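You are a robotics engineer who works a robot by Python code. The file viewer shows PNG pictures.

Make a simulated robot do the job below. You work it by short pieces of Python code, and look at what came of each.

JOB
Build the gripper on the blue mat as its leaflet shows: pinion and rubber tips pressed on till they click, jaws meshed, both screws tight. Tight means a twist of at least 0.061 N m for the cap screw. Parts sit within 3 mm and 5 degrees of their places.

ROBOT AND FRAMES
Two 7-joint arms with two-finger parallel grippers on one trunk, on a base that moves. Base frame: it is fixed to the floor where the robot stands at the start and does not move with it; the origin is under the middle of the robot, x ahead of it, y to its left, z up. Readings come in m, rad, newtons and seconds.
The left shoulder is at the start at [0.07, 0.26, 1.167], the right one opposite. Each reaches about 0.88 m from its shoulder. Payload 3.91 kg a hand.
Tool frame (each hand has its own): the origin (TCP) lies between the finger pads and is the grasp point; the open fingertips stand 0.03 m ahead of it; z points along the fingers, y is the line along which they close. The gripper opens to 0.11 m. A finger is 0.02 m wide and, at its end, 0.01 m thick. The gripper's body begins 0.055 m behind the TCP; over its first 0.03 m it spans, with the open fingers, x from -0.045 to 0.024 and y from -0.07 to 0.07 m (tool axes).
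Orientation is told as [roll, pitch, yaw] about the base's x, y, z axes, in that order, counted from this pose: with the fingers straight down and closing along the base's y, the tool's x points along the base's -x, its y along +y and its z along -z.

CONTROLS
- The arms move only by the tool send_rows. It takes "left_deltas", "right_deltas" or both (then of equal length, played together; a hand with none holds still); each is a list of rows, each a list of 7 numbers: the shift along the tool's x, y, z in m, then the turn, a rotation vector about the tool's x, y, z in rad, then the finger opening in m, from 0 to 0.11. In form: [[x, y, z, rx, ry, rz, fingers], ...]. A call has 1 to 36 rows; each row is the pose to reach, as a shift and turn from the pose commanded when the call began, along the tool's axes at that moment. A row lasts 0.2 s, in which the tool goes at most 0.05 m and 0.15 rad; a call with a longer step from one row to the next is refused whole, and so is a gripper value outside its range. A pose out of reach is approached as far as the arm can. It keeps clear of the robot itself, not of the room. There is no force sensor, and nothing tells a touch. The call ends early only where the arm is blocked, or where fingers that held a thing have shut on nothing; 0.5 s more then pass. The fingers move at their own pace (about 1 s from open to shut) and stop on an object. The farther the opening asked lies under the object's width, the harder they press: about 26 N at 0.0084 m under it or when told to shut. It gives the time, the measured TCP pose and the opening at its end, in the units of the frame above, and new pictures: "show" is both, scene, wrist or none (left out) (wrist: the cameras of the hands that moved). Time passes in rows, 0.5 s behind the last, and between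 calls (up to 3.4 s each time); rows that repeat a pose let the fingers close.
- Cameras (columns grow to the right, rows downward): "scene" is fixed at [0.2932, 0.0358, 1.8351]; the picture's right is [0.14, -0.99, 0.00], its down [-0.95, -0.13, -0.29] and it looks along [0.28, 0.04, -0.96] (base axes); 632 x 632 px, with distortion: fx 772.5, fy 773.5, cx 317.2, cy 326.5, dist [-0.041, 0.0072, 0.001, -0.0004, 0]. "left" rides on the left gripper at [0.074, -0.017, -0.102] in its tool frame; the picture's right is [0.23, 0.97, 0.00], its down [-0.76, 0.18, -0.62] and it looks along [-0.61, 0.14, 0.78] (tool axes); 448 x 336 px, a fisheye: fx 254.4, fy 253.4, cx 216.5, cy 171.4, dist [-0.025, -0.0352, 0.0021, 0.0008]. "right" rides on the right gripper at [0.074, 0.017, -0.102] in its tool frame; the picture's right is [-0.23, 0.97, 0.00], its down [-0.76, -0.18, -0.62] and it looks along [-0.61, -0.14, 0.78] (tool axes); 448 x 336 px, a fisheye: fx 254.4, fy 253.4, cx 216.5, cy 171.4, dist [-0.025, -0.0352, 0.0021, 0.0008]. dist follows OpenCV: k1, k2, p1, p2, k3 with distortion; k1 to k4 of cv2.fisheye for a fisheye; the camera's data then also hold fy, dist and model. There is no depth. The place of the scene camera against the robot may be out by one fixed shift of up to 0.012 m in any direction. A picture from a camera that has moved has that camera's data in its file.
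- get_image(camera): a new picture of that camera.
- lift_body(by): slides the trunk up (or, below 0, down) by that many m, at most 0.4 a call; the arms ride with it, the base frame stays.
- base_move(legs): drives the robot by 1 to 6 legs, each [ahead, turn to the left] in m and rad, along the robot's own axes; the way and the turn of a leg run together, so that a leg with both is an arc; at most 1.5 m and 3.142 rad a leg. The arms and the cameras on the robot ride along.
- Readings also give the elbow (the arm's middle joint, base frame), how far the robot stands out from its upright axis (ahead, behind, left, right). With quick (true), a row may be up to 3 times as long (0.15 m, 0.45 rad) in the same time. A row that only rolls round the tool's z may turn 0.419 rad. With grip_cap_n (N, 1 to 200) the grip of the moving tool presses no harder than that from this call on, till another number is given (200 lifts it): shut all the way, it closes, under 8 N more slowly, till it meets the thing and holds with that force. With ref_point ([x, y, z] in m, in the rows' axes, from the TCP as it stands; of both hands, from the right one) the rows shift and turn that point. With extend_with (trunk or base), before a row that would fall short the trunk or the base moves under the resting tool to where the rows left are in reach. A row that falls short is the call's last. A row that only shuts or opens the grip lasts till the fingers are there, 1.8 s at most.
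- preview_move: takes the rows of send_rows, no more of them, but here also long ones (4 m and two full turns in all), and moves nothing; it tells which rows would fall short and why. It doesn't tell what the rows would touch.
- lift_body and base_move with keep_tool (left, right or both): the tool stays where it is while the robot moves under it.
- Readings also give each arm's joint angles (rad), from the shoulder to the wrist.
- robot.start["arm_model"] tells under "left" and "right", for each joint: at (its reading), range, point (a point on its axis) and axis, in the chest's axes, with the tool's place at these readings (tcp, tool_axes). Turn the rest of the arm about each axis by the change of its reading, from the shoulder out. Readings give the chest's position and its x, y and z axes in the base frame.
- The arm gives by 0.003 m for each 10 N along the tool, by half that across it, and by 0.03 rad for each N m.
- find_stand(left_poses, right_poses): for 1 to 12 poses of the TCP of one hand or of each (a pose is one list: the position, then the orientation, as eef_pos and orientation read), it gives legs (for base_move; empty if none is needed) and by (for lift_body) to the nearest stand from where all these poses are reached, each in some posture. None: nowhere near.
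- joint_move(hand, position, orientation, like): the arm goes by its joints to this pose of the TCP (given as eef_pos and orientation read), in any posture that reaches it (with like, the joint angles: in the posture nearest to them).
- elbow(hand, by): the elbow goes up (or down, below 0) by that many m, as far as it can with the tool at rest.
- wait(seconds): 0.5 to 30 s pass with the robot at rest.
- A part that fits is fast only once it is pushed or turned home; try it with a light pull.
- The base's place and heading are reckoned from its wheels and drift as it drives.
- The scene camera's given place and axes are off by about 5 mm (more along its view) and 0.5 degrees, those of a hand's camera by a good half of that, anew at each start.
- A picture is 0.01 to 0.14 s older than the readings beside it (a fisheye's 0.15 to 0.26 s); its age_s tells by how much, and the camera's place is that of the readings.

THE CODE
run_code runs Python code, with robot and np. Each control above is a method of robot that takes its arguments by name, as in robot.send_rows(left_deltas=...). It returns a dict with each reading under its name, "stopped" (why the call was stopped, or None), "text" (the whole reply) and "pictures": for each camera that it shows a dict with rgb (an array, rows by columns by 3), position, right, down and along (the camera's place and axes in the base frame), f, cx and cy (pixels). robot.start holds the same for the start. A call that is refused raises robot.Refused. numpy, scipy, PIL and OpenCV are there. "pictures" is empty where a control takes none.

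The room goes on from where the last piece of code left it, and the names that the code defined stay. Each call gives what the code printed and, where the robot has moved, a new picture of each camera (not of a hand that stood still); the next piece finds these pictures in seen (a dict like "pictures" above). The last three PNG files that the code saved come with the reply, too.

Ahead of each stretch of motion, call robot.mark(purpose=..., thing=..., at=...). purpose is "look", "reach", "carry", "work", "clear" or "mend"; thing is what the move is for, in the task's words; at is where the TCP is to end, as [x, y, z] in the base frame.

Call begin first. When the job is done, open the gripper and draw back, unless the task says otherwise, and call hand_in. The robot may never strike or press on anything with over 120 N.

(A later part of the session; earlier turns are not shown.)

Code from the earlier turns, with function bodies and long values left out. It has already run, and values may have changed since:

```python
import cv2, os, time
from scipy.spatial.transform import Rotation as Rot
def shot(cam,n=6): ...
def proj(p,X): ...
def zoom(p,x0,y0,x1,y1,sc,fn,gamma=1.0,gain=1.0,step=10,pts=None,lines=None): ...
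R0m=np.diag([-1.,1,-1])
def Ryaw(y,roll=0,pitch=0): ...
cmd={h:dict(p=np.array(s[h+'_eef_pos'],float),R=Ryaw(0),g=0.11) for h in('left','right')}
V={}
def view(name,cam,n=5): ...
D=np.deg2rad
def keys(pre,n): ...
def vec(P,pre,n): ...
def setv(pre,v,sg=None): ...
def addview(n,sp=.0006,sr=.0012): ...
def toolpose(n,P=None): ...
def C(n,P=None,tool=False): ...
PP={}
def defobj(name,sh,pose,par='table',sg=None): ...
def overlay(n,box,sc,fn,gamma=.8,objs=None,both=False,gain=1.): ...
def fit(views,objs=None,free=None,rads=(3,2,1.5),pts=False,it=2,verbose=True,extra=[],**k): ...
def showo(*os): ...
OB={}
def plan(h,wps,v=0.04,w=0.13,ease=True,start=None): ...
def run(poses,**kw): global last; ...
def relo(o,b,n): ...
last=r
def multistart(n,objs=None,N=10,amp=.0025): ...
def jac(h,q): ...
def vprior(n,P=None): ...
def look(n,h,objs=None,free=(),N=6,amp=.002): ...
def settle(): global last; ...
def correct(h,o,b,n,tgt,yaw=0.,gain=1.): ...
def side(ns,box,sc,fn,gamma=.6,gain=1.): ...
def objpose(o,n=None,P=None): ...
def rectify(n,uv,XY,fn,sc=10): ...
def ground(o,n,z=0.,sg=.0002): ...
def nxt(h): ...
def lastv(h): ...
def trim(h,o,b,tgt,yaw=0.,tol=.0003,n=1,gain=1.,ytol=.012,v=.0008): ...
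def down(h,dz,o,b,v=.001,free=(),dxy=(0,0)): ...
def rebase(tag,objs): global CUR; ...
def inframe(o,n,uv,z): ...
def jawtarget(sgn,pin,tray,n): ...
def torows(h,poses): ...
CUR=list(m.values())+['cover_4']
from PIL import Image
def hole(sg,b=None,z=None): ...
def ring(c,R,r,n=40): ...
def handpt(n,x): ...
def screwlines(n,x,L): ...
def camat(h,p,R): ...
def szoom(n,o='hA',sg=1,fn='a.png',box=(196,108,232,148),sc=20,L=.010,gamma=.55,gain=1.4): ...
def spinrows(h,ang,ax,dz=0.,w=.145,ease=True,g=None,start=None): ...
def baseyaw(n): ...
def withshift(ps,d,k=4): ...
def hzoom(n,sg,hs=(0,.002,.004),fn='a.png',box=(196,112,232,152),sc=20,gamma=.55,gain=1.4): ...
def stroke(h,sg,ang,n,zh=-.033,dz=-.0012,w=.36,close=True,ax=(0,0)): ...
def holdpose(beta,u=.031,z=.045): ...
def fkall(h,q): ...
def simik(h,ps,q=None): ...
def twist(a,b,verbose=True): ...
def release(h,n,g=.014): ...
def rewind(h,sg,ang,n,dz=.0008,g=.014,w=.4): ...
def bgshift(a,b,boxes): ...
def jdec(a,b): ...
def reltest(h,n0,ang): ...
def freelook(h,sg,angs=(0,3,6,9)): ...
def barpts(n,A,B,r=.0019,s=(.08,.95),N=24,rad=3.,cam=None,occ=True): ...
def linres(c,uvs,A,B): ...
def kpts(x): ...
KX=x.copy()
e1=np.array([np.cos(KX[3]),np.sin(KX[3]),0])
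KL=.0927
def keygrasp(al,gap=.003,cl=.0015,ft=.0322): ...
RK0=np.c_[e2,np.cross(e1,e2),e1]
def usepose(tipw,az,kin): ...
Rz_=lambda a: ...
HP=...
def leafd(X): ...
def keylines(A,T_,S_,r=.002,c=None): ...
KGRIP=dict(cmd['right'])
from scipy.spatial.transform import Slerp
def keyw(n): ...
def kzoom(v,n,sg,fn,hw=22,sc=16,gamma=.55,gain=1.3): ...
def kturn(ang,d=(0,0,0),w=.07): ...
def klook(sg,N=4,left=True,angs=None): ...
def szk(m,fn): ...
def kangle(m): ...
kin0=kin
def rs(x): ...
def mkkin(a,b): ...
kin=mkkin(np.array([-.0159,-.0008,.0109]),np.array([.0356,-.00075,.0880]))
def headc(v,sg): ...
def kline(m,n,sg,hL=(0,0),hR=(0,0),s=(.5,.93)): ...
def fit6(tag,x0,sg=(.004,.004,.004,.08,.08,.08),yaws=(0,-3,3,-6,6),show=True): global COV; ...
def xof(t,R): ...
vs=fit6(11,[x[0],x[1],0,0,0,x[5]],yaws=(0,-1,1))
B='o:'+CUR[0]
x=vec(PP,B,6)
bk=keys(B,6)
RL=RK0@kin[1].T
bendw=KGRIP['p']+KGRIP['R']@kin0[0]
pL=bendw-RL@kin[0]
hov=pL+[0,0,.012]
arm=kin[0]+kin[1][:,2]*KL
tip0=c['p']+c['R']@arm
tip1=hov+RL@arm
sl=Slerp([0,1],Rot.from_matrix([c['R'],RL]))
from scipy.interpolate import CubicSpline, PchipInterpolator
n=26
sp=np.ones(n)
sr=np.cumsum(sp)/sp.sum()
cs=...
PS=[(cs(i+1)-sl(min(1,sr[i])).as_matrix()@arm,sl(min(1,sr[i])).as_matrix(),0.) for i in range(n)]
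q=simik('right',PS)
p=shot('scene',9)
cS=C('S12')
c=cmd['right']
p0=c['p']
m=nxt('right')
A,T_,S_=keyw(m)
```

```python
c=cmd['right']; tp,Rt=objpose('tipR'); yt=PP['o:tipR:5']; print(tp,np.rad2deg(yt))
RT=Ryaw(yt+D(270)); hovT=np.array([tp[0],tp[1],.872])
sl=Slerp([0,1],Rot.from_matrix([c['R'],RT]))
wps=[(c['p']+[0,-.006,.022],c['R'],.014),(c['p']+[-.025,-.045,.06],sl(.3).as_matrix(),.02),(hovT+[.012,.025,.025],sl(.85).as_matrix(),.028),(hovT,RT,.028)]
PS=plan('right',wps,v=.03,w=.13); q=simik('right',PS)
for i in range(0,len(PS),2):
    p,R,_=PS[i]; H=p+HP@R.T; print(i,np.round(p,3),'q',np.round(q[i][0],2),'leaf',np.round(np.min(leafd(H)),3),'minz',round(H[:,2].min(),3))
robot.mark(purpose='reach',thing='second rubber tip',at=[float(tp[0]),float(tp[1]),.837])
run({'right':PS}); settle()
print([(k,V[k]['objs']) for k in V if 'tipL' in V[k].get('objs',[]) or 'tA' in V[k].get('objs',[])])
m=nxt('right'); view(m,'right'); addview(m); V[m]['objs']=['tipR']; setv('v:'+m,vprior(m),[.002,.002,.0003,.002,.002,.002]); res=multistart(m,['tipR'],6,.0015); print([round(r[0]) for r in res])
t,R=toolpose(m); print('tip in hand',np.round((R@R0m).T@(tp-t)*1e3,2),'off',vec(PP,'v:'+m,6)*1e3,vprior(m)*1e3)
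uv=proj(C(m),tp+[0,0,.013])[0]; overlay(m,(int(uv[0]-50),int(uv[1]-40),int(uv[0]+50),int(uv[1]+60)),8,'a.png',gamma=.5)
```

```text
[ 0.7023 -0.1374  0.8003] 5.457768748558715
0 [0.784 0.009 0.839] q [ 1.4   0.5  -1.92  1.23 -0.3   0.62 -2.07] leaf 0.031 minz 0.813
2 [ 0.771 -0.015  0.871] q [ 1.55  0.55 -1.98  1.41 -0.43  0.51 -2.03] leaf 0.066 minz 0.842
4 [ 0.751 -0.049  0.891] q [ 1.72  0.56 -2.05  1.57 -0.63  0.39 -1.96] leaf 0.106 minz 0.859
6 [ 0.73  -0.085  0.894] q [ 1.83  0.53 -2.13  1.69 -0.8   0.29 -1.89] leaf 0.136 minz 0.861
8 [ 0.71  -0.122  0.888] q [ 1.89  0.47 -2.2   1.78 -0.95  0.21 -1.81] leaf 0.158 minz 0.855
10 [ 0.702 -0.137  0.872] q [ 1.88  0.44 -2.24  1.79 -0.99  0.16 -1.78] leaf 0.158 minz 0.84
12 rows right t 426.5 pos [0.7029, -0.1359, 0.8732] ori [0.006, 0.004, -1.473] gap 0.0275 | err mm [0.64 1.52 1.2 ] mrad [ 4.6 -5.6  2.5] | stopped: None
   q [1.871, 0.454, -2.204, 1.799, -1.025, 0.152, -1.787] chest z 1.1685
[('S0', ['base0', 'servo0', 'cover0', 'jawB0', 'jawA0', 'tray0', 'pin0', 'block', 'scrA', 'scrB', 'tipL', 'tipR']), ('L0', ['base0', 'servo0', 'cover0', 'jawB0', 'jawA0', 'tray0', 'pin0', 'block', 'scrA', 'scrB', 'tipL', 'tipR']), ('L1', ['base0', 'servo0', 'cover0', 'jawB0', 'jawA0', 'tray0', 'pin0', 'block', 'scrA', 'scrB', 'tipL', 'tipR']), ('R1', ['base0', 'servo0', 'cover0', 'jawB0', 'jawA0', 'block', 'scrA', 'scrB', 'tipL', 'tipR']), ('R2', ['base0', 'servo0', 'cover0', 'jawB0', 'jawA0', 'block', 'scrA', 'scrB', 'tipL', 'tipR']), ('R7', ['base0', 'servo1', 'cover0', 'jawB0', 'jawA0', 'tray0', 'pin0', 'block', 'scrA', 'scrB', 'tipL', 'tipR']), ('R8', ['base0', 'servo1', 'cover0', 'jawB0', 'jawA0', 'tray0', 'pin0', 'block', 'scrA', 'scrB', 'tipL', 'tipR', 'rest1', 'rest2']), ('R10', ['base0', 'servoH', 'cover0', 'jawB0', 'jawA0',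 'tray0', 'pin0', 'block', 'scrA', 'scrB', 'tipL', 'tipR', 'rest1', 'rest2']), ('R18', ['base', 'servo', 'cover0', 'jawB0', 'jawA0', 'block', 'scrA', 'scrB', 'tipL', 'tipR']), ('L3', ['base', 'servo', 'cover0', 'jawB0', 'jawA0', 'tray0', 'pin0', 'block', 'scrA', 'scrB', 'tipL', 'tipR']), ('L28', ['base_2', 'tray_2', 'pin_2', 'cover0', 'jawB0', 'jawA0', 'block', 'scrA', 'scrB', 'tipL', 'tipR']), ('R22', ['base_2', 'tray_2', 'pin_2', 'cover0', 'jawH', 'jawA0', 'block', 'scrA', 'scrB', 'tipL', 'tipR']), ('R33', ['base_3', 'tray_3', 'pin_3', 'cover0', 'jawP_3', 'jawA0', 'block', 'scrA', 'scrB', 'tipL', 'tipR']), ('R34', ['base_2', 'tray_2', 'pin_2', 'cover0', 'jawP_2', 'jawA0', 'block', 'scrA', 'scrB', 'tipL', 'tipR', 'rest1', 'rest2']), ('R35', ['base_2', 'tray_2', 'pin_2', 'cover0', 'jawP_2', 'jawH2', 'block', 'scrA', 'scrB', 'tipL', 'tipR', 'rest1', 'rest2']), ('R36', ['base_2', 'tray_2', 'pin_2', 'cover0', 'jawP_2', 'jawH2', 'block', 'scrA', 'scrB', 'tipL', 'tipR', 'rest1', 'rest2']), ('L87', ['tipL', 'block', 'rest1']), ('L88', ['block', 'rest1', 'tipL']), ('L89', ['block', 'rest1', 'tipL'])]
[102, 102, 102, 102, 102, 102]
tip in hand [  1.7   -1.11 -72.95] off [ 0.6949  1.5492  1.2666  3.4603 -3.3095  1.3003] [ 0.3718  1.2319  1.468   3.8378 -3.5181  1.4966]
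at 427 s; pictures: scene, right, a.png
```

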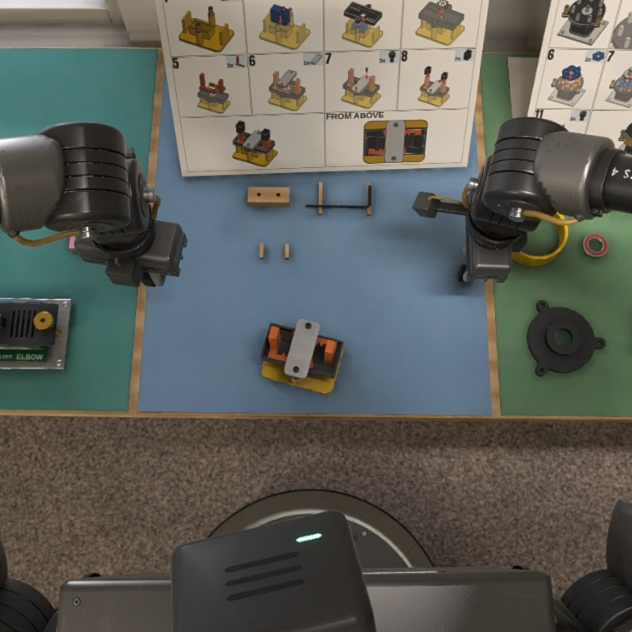

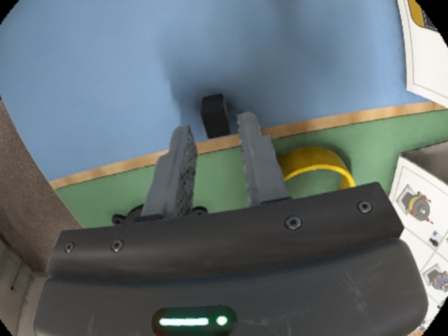

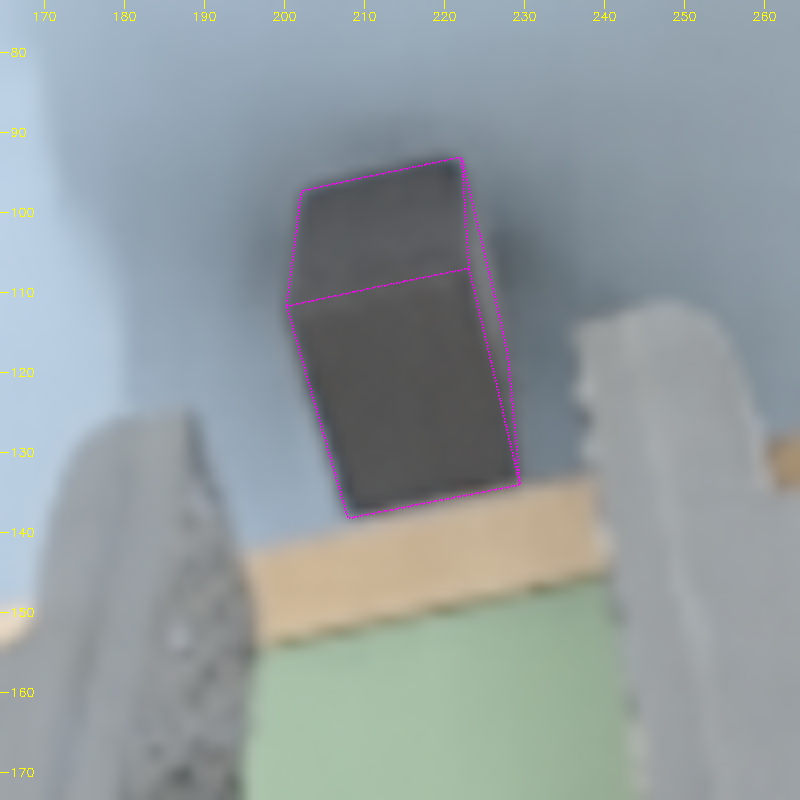

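```python
c=cmd['right']; pg=np.array([c['p'][0]-.0008,c['p'][1]-.0008,.8364])
ps=plan('right',[(pg,None,None)],v=.012); ps.append((pg,c['R'],0.0)); run({'right':ps}); settle()
m=nxt('right'); view(m,'right'); addview(m); setv('v:'+m,vprior(m),[.0005]*3+[.001]*3)
t,R=toolpose(m); ih=(R@R0m).T@(tp-t); print(ih*1e3)
defobj('tB','tip',[ih[0],0,ih[2],0,0,D(90)],par='right',sg=[.002,.0007,.0005,.005,.02,.005]); V[m]['objs']=['tB']
fit([m],free=lambda k:k.startswith('o:tB:'),rads=(3,2,1.5)); showo('tB')
uv=proj(C(m),tp+[0,0,.013])[0]; overlay(m,(int(uv[0]-40),int(uv[1]-40),int(uv[0]+40),int(uv[1]+40)),10,'a.png',gamma=.5)
```

```text
8 rows right t 429.2 pos [0.7019, -0.1379, 0.8365] ori [0.004, 0.004, -1.473] gap 0.0153 | err mm [0.44 0.32 0.1 ] mrad [ 4.4 -3.6  2.5] | stopped: None
   q [1.792, 0.447, -2.222, 1.761, -0.988, 0.094, -1.81] chest z 1.1685
[ -0.2128   0.0141 -35.7685]
R106/tB 40 0.22
tB [ -0.2    0.03 -35.32] deg [-0.01  0.14 90.01] sd [0.24 0.25 0.42 4.96 8.49 4.85]
at 430 s; pictures: scene, right, a.png
```

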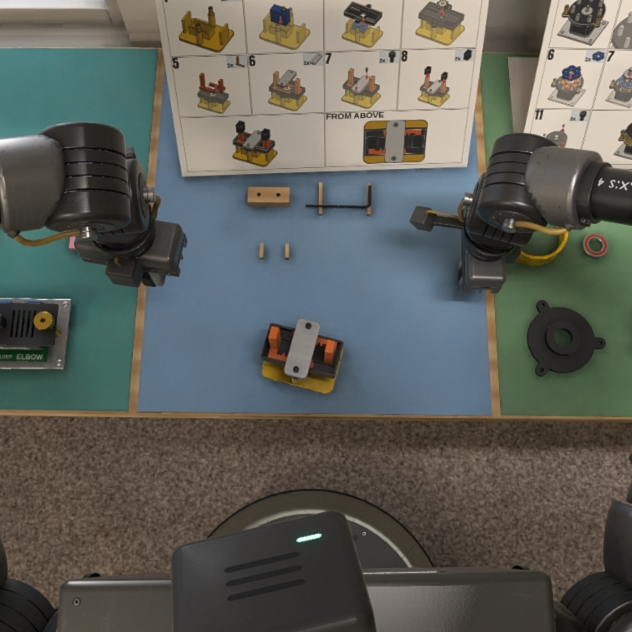

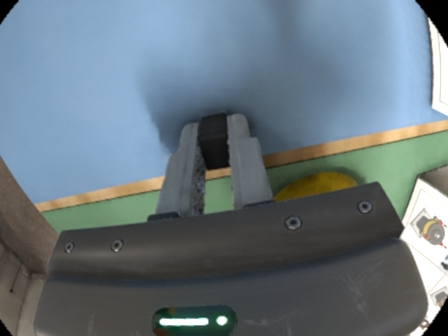

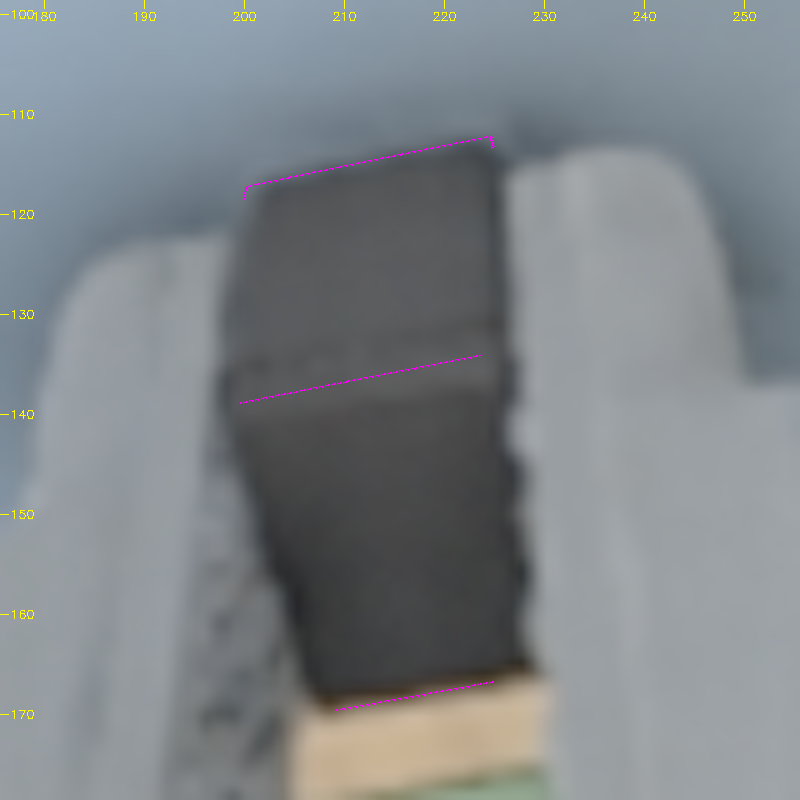

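```python
PP['o:tB:2']=-.0358; PP['o:tB:0']=-.0001
JQ=CUR[3]; JP=CUR[2]; JH=PP['s:jaw:h']
look('S18','scene',free=(CUR[0],JP,JQ))
def jtop(j): t,R=objpose(j); return t+R@[0,0,JH]
yb=PP['o:'+CUR[0]+':5']; print(jtop(JP),jtop(JQ))
RQ=Ryaw(yb+D(270)-.004); hq=jtop(JQ)+[0,0,.0358+.010]; c=cmd['right']
sl=Slerp([0,1],Rot.from_matrix([c['R'],RQ]))
PS=plan('right',[(c['p']+[0,0,.025],c['R'],None),(c['p']+[-.03,.035,.10],sl(.35).as_matrix(),None),(hq+[.025,-.03,.02],sl(.9).as_matrix(),None),(hq+[0,0,.008],RQ,None),(hq,RQ,None)],v=.03,w=.14)
print(robot.preview_move(right_deltas=torows('right',PS))['text'][:200])
robot.mark(purpose='carry',thing='rubber tip to right jaw',at=list(map(float,hq-[0,0,.03])))
run({'right':PS}); settle()
m=nxt('right'); look(m,'right',N=6,amp=.0015); print(relo('tB',JQ,m)*1e3, JH*1e3)
V[m]['objs']=CUR+['tB']; overlay(m,(150,40,330,200),5,'a.png',gamma=.6)
```

```text
S18/base_11 165 0.40; S18/tray_11 246 0.15; S18/jawP_11 78 0.16; S18/jawQ_11 49 0.24; S18/cover_11 126 0.12
base_11 [550.22  75.3    0.  ] deg [ -0.    -0.   -96.97] sd [0.06 0.06 0.   0.   0.   1.73]
jawP_11 [-36.14  -0.2    4.69] deg [0.06 0.01 0.45] sd [0.18 0.26 0.3  4.25 3.69 8.61]
jawQ_11 [36.12  0.27  4.72] deg [  0.07   0.01 180.38] sd [ 0.25  0.24  0.3   4.15  4.38 10.38]
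[0.5546 0.1109 0.903 ] [0.5459 0.0391 0.903 ]
every row is in reach
18 rows right t 433.5 pos [0.5459, 0.0393, 0.9487] ori [-0.007, -0.003, 3.019] gap 0.0153 | err mm [-0.03  0.19 -0.15] mrad [7.3 2.1 3.1] | stopped: None
   q [1.897, 0.068, -1.792, 2.072, -1.236, 0.188, 0.7] chest z 1.1685
scores [840, 840, 840, 836, 825, 521]
R107/base_11 195 0.45; R107/tray_11 325 0.24; R107/jawP_11 175 0.38; R107/jawQ_11 122 0.40; R107/cover_11 71 0.39
R107 tool [546.05  39.52 948.97] [ -0.16  -0.13 173.05] off [0.11 0.41 0.12 3.13 1.95 4.48] prior [-0.21  0.31 -0.01  4.42 -0.06  3.43]
[   0.4994   -0.0973   66.8923    1.2833   -2.5378 3140.1635] 56.7686267603811
at 434 s; pictures: scene, right, a.png
```

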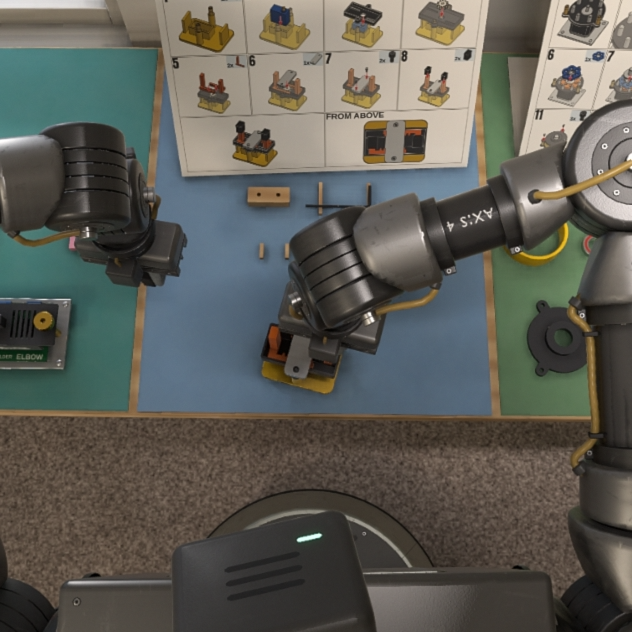

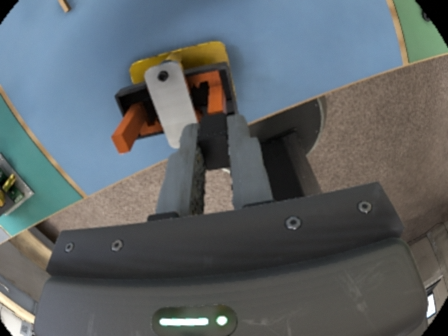

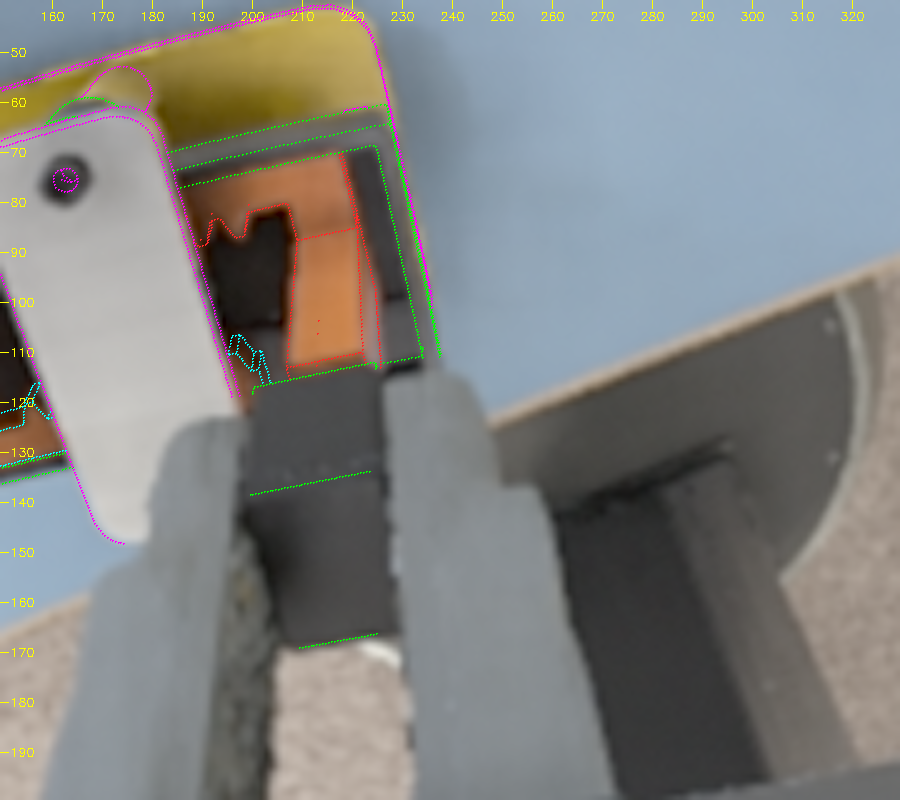

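```python
def xview(h,oh,o,j,fn='b.png',hw=26,sc=13):
    n=nxt(oh); look(n,oh,N=4,amp=.001); V[n]['tools']={h:lastv(h)}; V[n]['objs']=CUR+[o]; uv=proj(C(n),jtop(j))[0]
    overlay(n,(int(uv[0]-hw),int(uv[1]-hw),min(448,int(uv[0]+hw)),int(uv[1]+hw)),sc,fn,gamma=.55,both=True,gain=1.2); V[n]['objs']=list(CUR); return n
xview('right','left','tB',JQ); overlay('R107',(185,85,240,145),12,'a.png',gamma=.6,both=True)
```

```text
scores [556, 556, 555, 555]
L109/base_11 94 0.33; L109/tray_11 151 0.28; L109/jawP_11 111 0.29; L109/jawQ_11 97 0.25; L109/cover_11 98 0.21
L109 tool [599.83 271.56 955.44] [ -0.    -0.13 177.97] off [-0.17  1.56  0.44  0.12  2.29 -0.58] prior [-0.3   1.29  1.01  0.04  2.27 -0.67]
at 434 s; pictures: b.png, a.png
```

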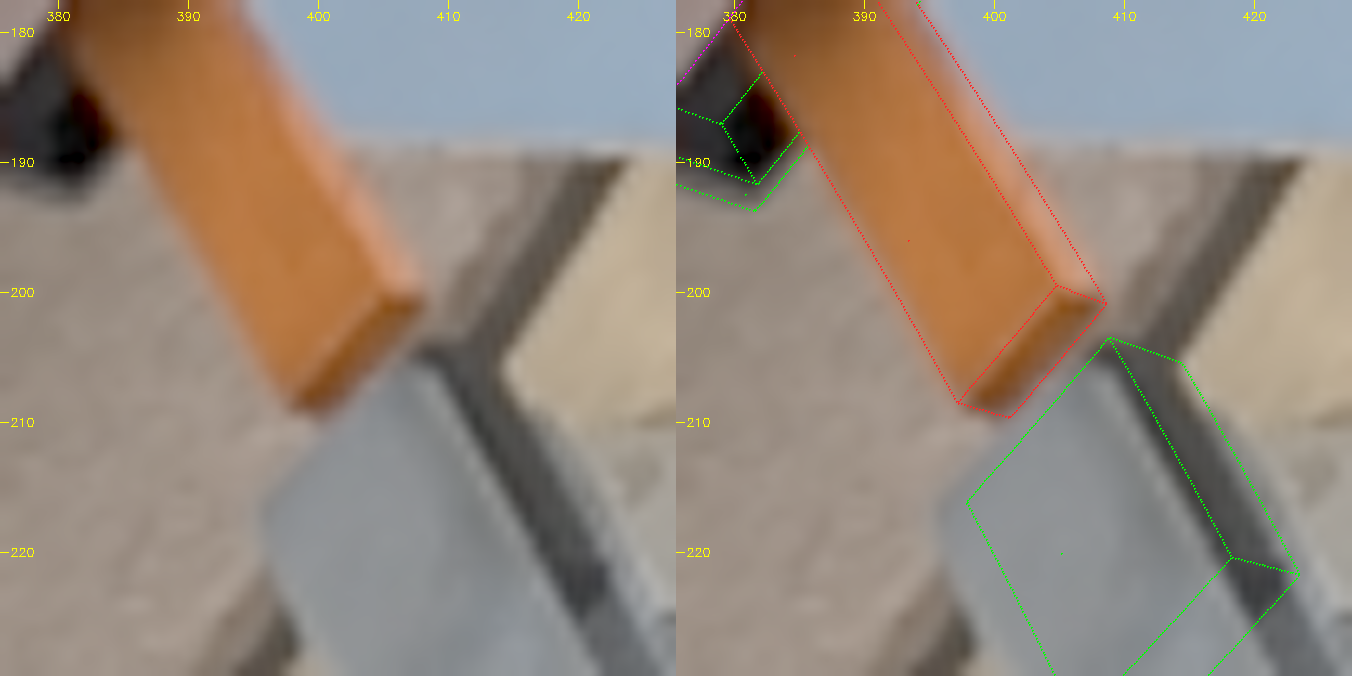

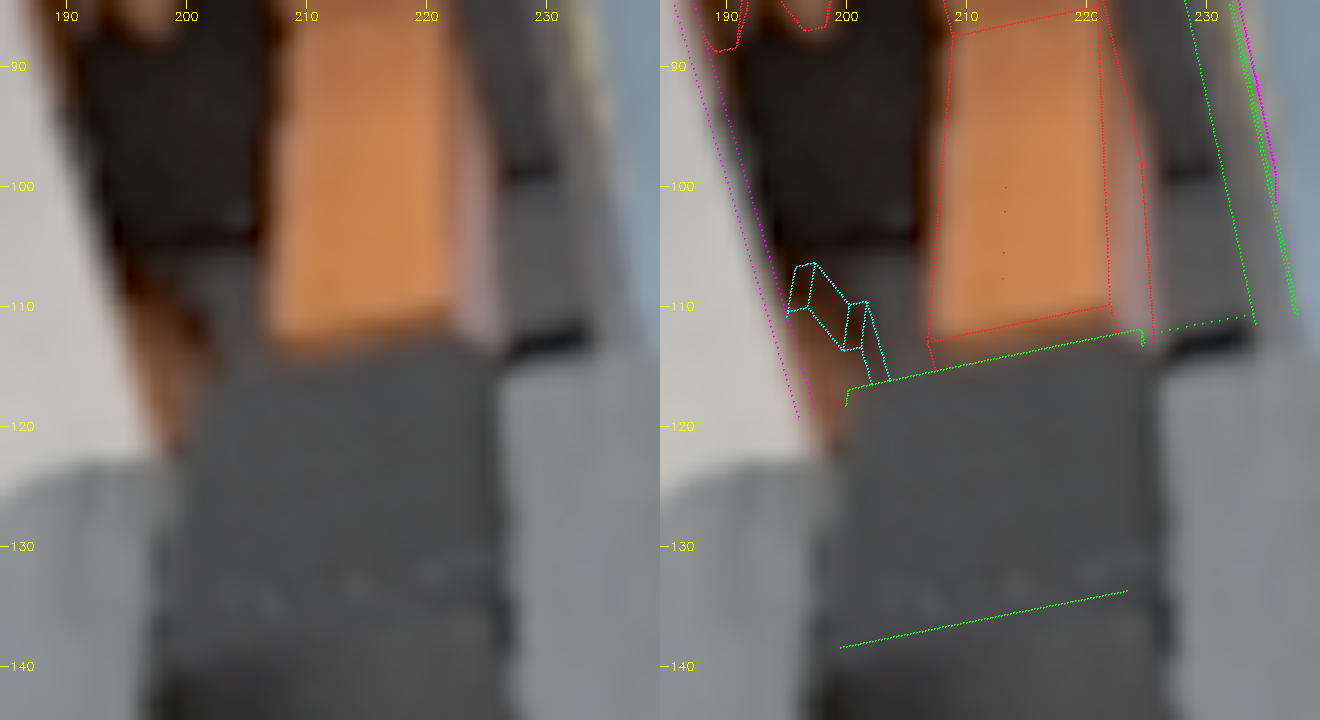

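```python
def tlook(h,o,j,N=4):
    m=nxt(h); look(m,h,N=N,amp=.001); e=relo(o,j,m); print(m,'tip on jaw: xy',np.round(e[:2]*1e3,2),'depth',round((JH-e[2])*1e3,2),'give z (enc, cam)',round(vprior(m)[2]*1e3,2),round(PP[f'v:{m}:2']*1e3,2))
    V[m]['objs']=CUR+[o]; uv=proj(C(m),objpose(o,m)[0]+[0,0,.008])[0]; overlay(m,(int(uv[0]-28),int(uv[1]-42),int(uv[0]+28),int(uv[1]+42)),9,'a.png',gamma=.6,both=True); V[m]['objs']=list(CUR); return e
c=cmd['right']; run({'right':[(c['p']+[0,-.0001,-dz],c['R'],0.) for dz in(.002,.005,.0075,.009,.010,.011,.012,.013)]}); settle()
tlook('right','tB',JQ); xview('right','left','tB',JQ)
```

```text
8 rows right t 436.1 pos [0.5447, 0.0405, 0.9368] ori [-0.004, -0.001, 3.02] gap 0.0153 | err mm [-1.23  1.49  0.95] mrad [4.1 0.5 4.1] | stopped: None
   q [1.873, 0.061, -1.808, 2.066, -1.232, 0.161, 0.698] chest z 1.1685
scores [751, 750, 750, 748]
R108/base_11 165 0.56; R108/tray_11 320 0.24; R108/jawP_11 179 0.46; R108/jawQ_11 103 0.42; R108/cover_11 63 0.42
R108 tool [546.58  39.09 937.4 ] [ -0.09  -0.01 173.13] off [ 0.64  0.08  1.55  1.62 -0.03  5.78] prior [ 0.43  1.06  0.57  3.59 -0.1   3.37]
R108 tip on jaw: xy [ 0.09 -0.73] depth 1.45 give z (enc, cam) 0.57 1.55
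scores [544, 544, 539, 538]
L110/base_11 92 0.35; L110/tray_11 150 0.19; L110/jawP_11 113 0.35; L110/jawQ_11 83 0.25; L110/cover_11 96 0.24
L110 tool [600.26 272.12 956.08] [  0.    -0.14 178.11] off [0.26 2.12 1.08 0.06 2.52 1.97] prior [-0.37  1.42  0.98 -0.04  2.27 -0.68]
at 437 s; pictures: scene, right, a.png, b.png
```

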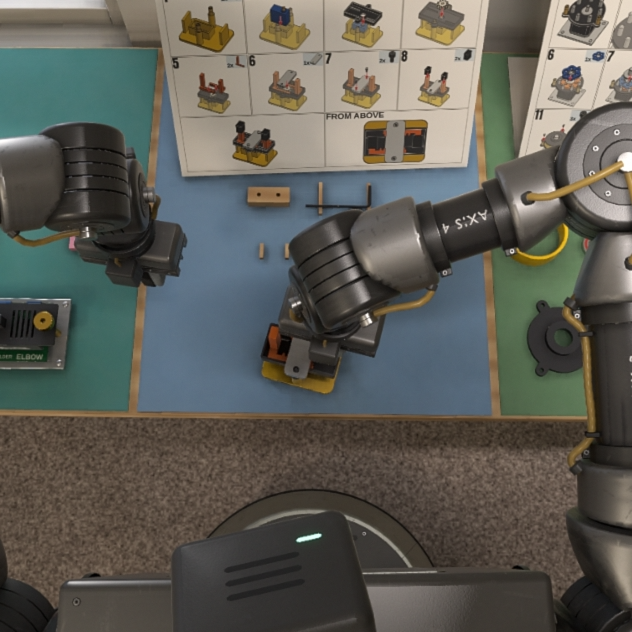

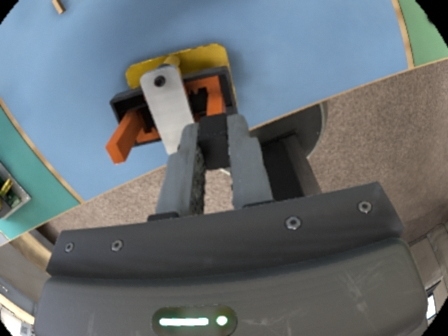

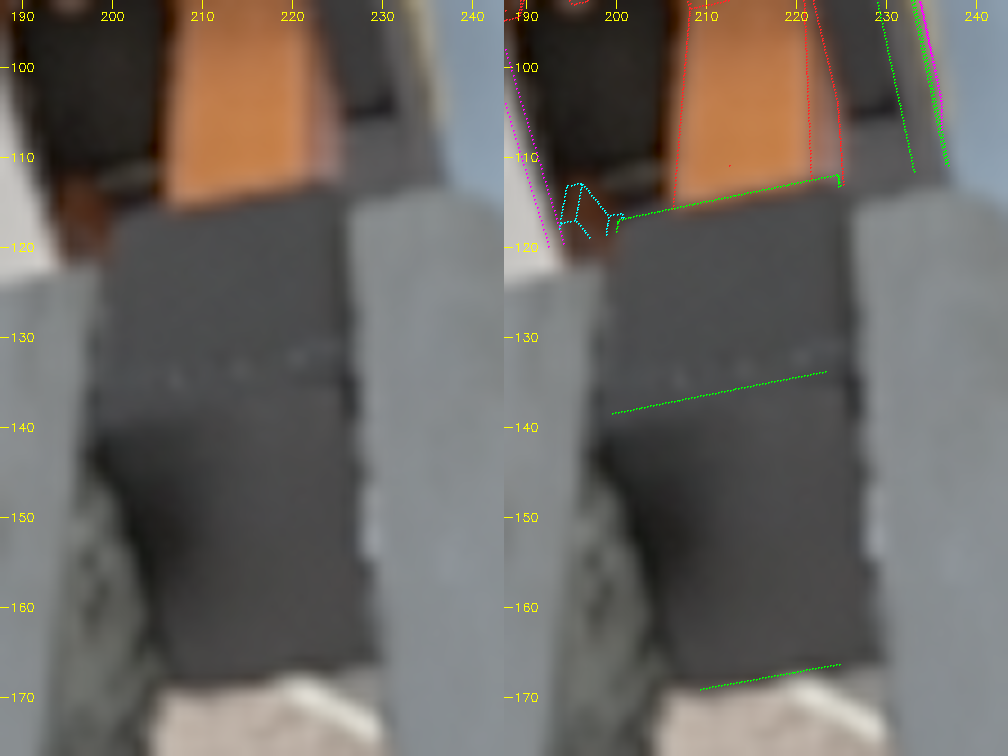

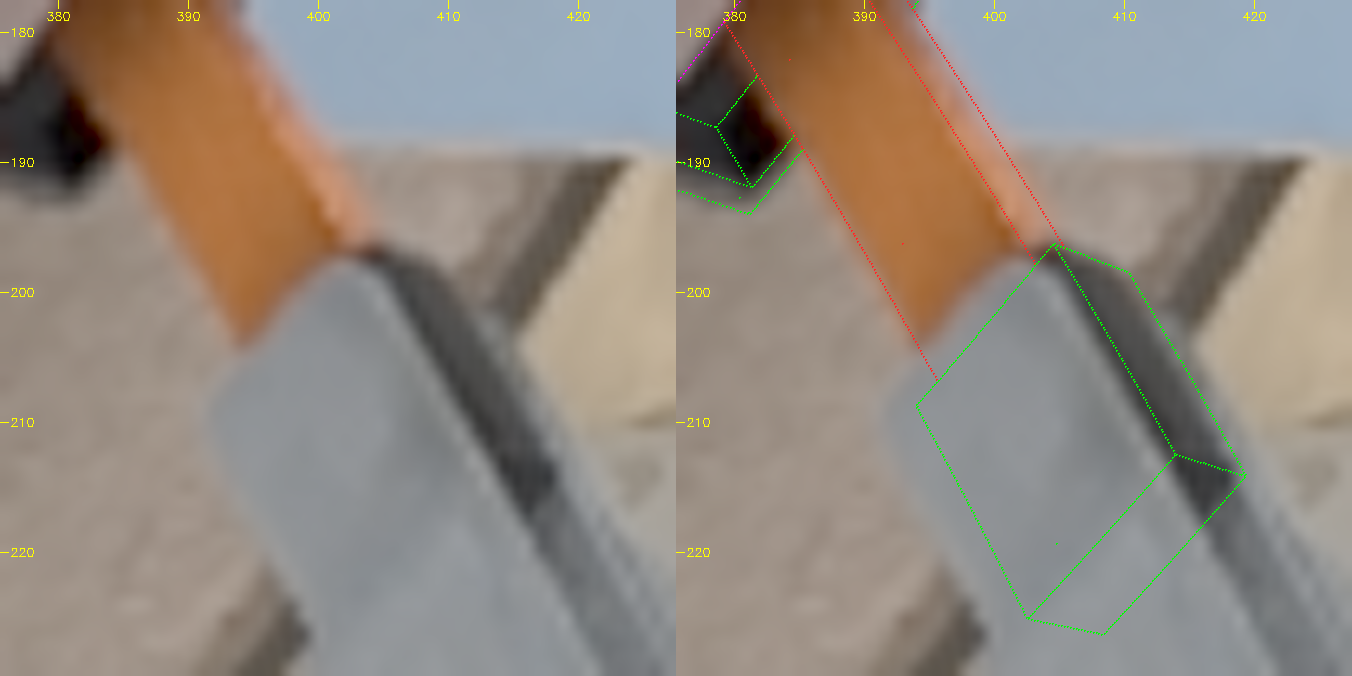

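```python
c=cmd['right']; robot.mark(purpose='work',thing='press rubber tip onto right jaw',at=list(map(float,c['p']-[0,0,.02])))
run({'right':[(c['p']+[-.0002,0,-dz],c['R'],0.) for dz in(.001,.002,.003,.004)]}); settle()
tlook('right','tB',JQ)
```

```text
4 rows right t 437.6 pos [0.5457, 0.0386, 0.9313] ori [-0.004, -0.001, 3.02] gap 0.0153 | err mm [-0.03 -0.41 -0.55] mrad [4.1 0.5 4.1] | stopped: None
   q [1.873, 0.059, -1.833, 2.066, -1.211, 0.148, 0.696] chest z 1.169
scores [706, 705, 705, 705]
R109/base_11 121 0.58; R109/tray_11 318 0.26; R109/jawP_11 188 0.40; R109/jawQ_11 73 0.40; R109/cover_11 64 0.38
R109 tool [546.46  38.68 932.59] [ -0.07  -0.05 173.07] off [ 0.73 -0.34  0.74  1.28  0.74  4.82] prior [ 0.24  0.08 -0.82  3.66 -0.62  3.41]
R109 tip on jaw: xy [-0.36 -0.64] depth 6.26 give z (enc, cam) -0.82 0.74
at 438 s; pictures: scene, right, a.png
```

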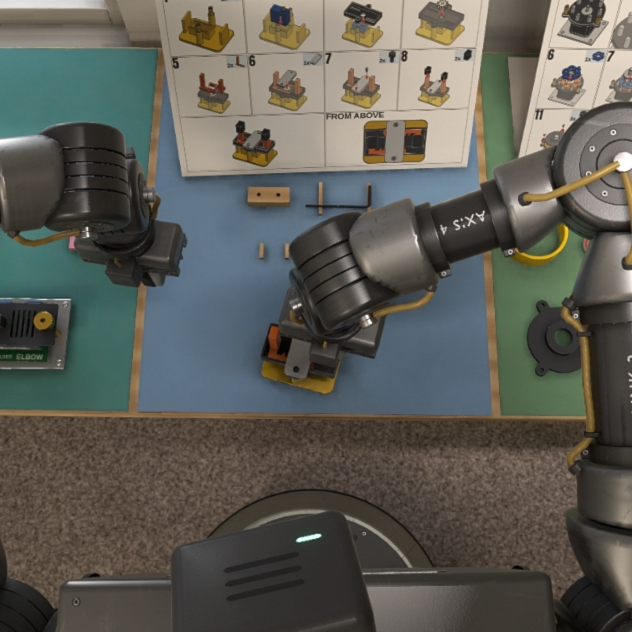

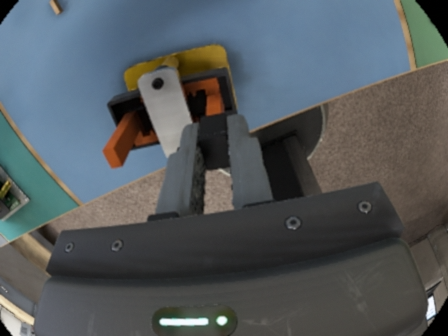

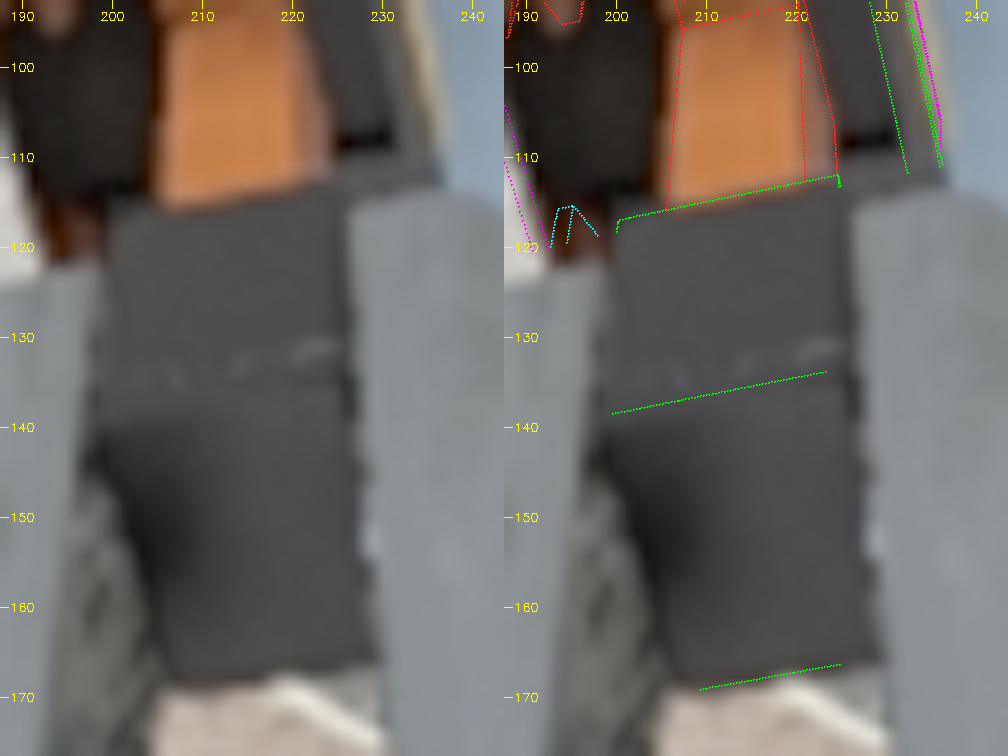

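```python
c=cmd['right']
run({'right':[(c['p']+[-.0001,0,-dz],c['R'],0.) for dz in(.002,.005,.008,.011,.013,.015,.0165,.018)]}); settle()
tlook('right','tB',JQ); xview('right','left','tB',JQ)
```

```text
8 rows right t 439.9 pos [0.5449, 0.0395, 0.9172] ori [-0.007, 0.005, 3.019] gap 0.0153 | err mm [-0.73  0.49  3.35] mrad [ 6.3 -5.8  3.2] | stopped: None
   q [1.843, 0.051, -1.852, 2.058, -1.208, 0.113, 0.693] chest z 1.169
scores [707, 707, 705, 704]
R110/base_11 96 0.69; R110/tray_11 328 0.24; R110/jawP_11 185 0.38; R110/jawQ_11 84 0.37; R110/cover_11 103 0.46
R110 tool [546.34  39.39 917.57] [ -0.05   0.11 173.14] off [ 0.71  0.38  3.73  0.65 -1.94  6.03] prior [-0.22  0.89  2.72  4.33 -4.23  2.5 ]
R110 tip on jaw: xy [ 0.32 -0.51] depth 21.27 give z (enc, cam) 2.72 3.73
scores [496, 495, 495, 495]
L111/base_11 88 0.47; L111/tray_11 151 0.25; L111/jawP_11 109 0.40; L111/jawQ_11 90 0.43; L111/cover_11 99 0.31
L111 tool [599.93 271.78 955.7 ] [  0.04  -0.08 178.  ] off [-0.07  1.78  0.7  -0.58  1.45  0.07] prior [-0.46  1.08  0.2   0.02  1.31 -0.77]
at 440 s; pictures: scene, right, a.png, b.png
```

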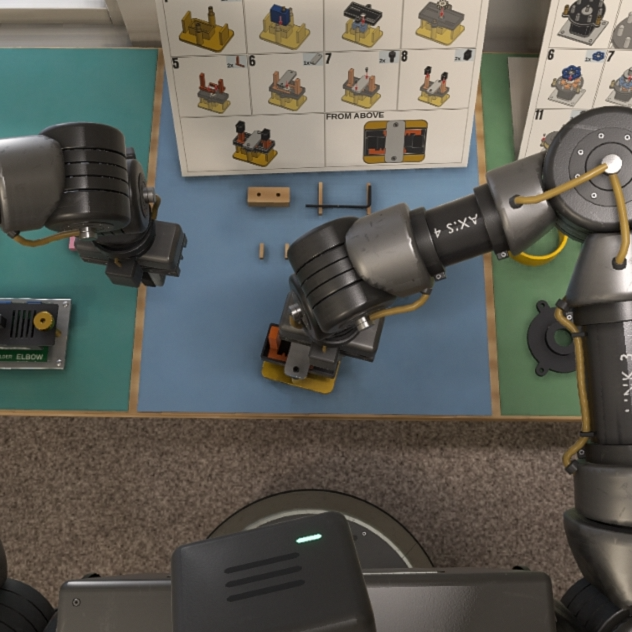

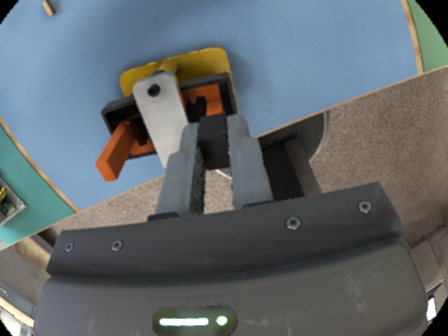

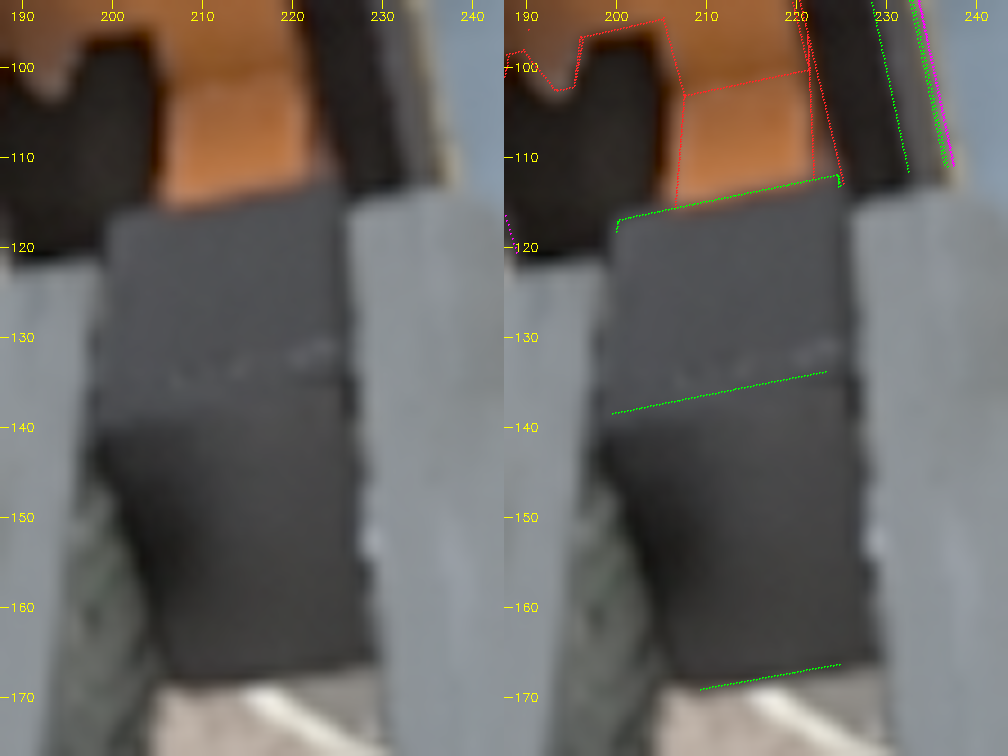

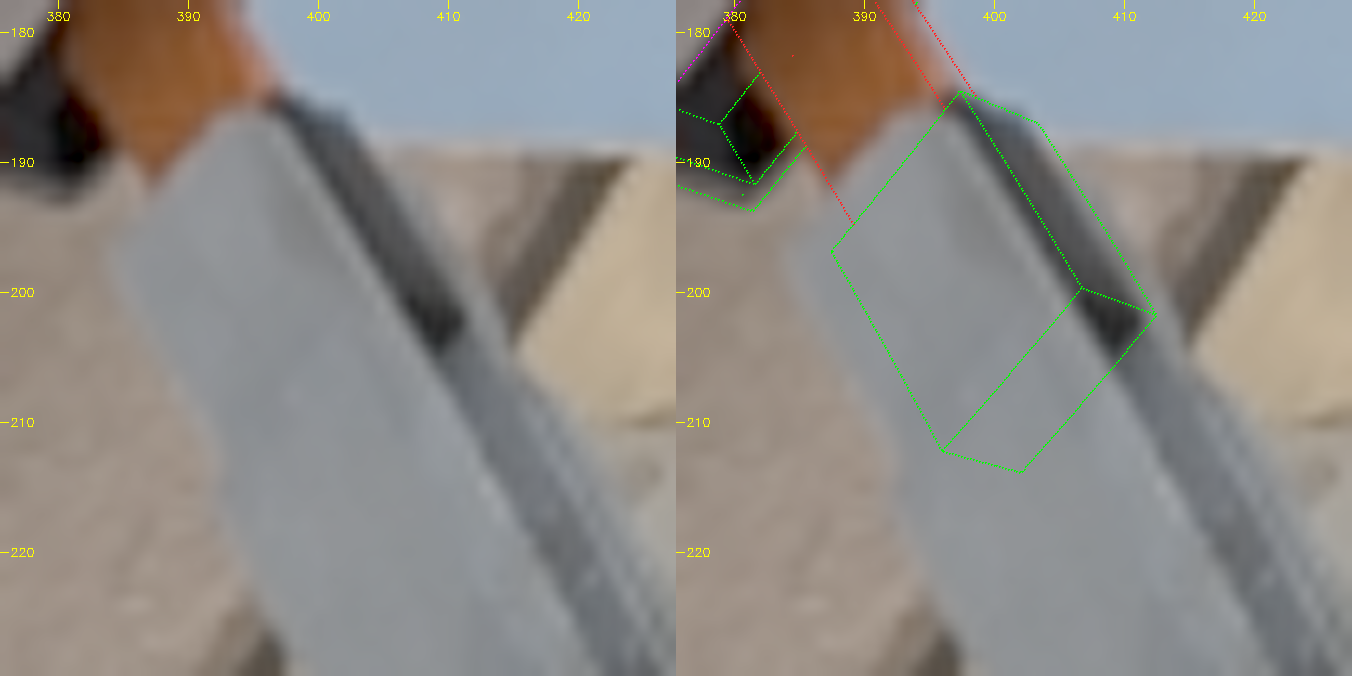

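```python
c=cmd['right']; ZQ0=c['p'].copy()
run({'right':[(c['p']+[0,0,-dz],c['R'],0.) for dz in(.002,.004,.006,.008)]}); settle()
tlook('right','tB',JQ)
```

```text
4 rows right t 441.3 pos [0.5458, 0.0399, 0.9158] ori [-0.006, 0.006, 3.021] gap 0.0153 | err mm [0.17 0.89 9.95] mrad [ 5.2 -6.7  5.2] | stopped: None
   q [1.84, 0.051, -1.854, 2.054, -1.208, 0.108, 0.688] chest z 1.1674
scores [718, 717, 717, 697]
R111/base_11 91 0.62; R111/tray_11 318 0.24; R111/jawP_11 196 0.43; R111/jawQ_11 86 0.39; R111/cover_11 104 0.46
R111 tool [546.28  39.43 917.19] [ -0.13   0.24 173.18] off [ 0.65  0.41 11.34  1.76 -4.48  6.69] prior [ 0.47  0.72  9.55  6.11 -6.87  3.27]
R111 tip on jaw: xy [ 0.4  -0.53] depth 21.66 give z (enc, cam) 9.55 11.34
at 442 s; pictures: scene, a.png
```

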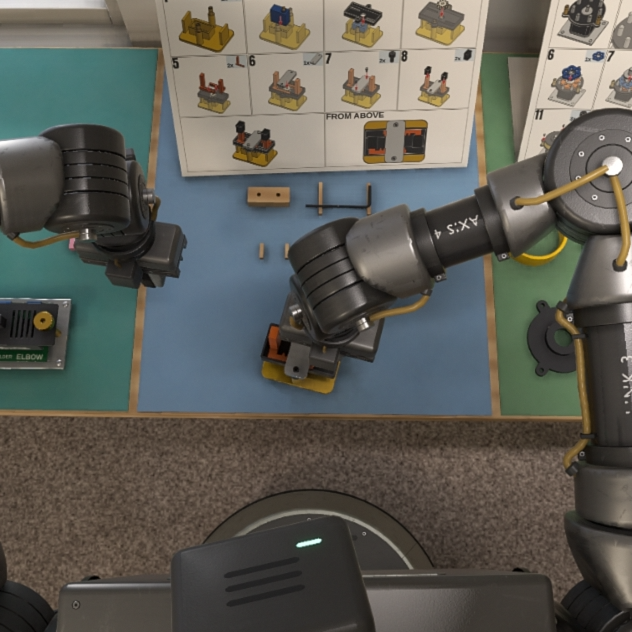

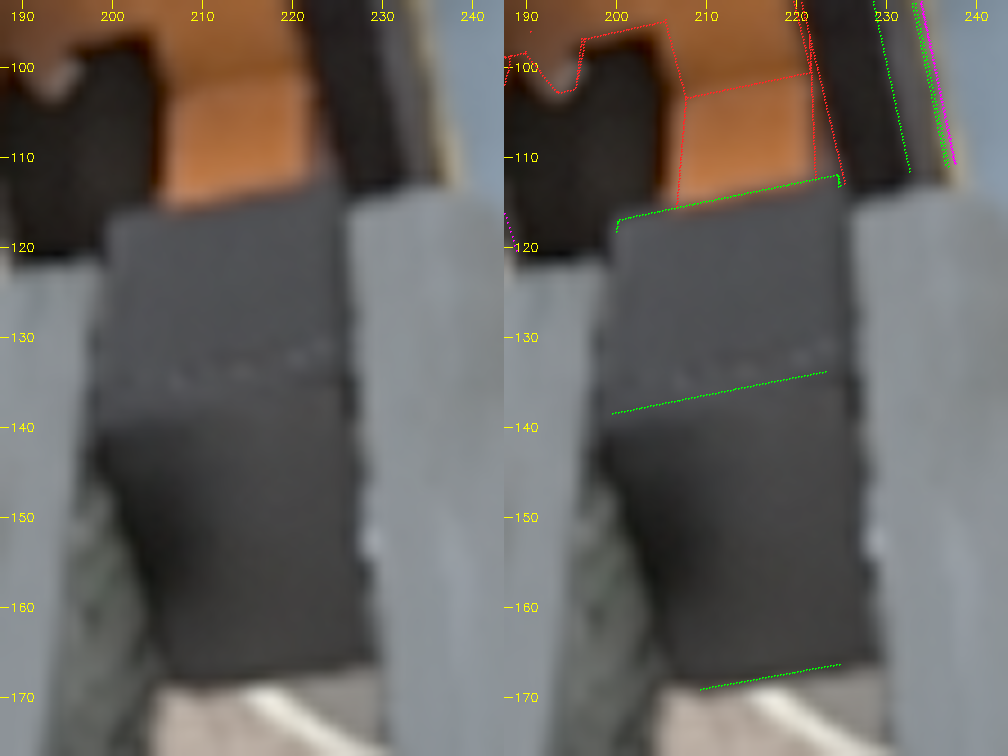

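```python
c=cmd['right']; Lb=V[lastv('left')]['f32']
run({'right':[(np.r_[c['p'][:2],z],c['R'],0.) for z in(.910,.915,.918,.920,.9215)]}); settle()
m=nxt('right'); view(m,'right'); n=nxt('left'); view(n,'left')
def pair(a,b,box,sc,fn,gamma=.6):
    zoom({'f32':a},*box,sc,fn,gamma=gamma); A_=np.array(Image.open(fn)); zoom({'f32':b},*box,sc,fn,gamma=gamma); Image.fromarray(np.hstack([A_,np.array(Image.open(fn))])).save(fn)
def shift(a,b,box):
    x0,y0,x1,y1=box; f=lambda im:np.ascontiguousarray((im[y0:y1,x0:x1,0]-.5*im[y0:y1,x0:x1,2]).astype(np.float32))
    cc,M=cv2.findTransformECC(f(a),f(b),np.eye(2,3,dtype=np.float32),cv2.MOTION_TRANSLATION,(3,100,1e-6),None,3); return np.round(M[:,2],2),round(cc,3)
print('jaw foot in hand cam',shift(V['R110']['f32'],V[m]['f32'],(183,80,226,108)))
print('tray near Q in left cam',shift(Lb,V[n]['f32'],(385,150,408,178)),'far end',shift(Lb,V[n]['f32'],(310,120,345,175)))
pair(V['R110']['f32'],V[m]['f32'],(170,60,250,150),8,'a.png'); pair(Lb,V[n]['f32'],(305,100,425,220),5,'b.png')
```

```text
5 rows right t 443.2 pos [0.5449, 0.0401, 0.9201] ori [-0.003, -0.002, 3.019] gap 0.0153 | err mm [-0.73  1.09 -1.4 ] mrad [3.2 1.6 3.1] | stopped: None
   q [1.848, 0.054, -1.843, 2.059, -1.213, 0.126, 0.691] chest z 1.1675
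jaw foot in hand cam (array([1.07, 0.14], dtype=float32), 0.983)
tray near Q in left cam (array([1.56, 1.82], dtype=float32), 0.942) far end (array([ 1.18, -0.13], dtype=float32), 0.988)
at 444 s; pictures: scene, right, a.png, b.png
```

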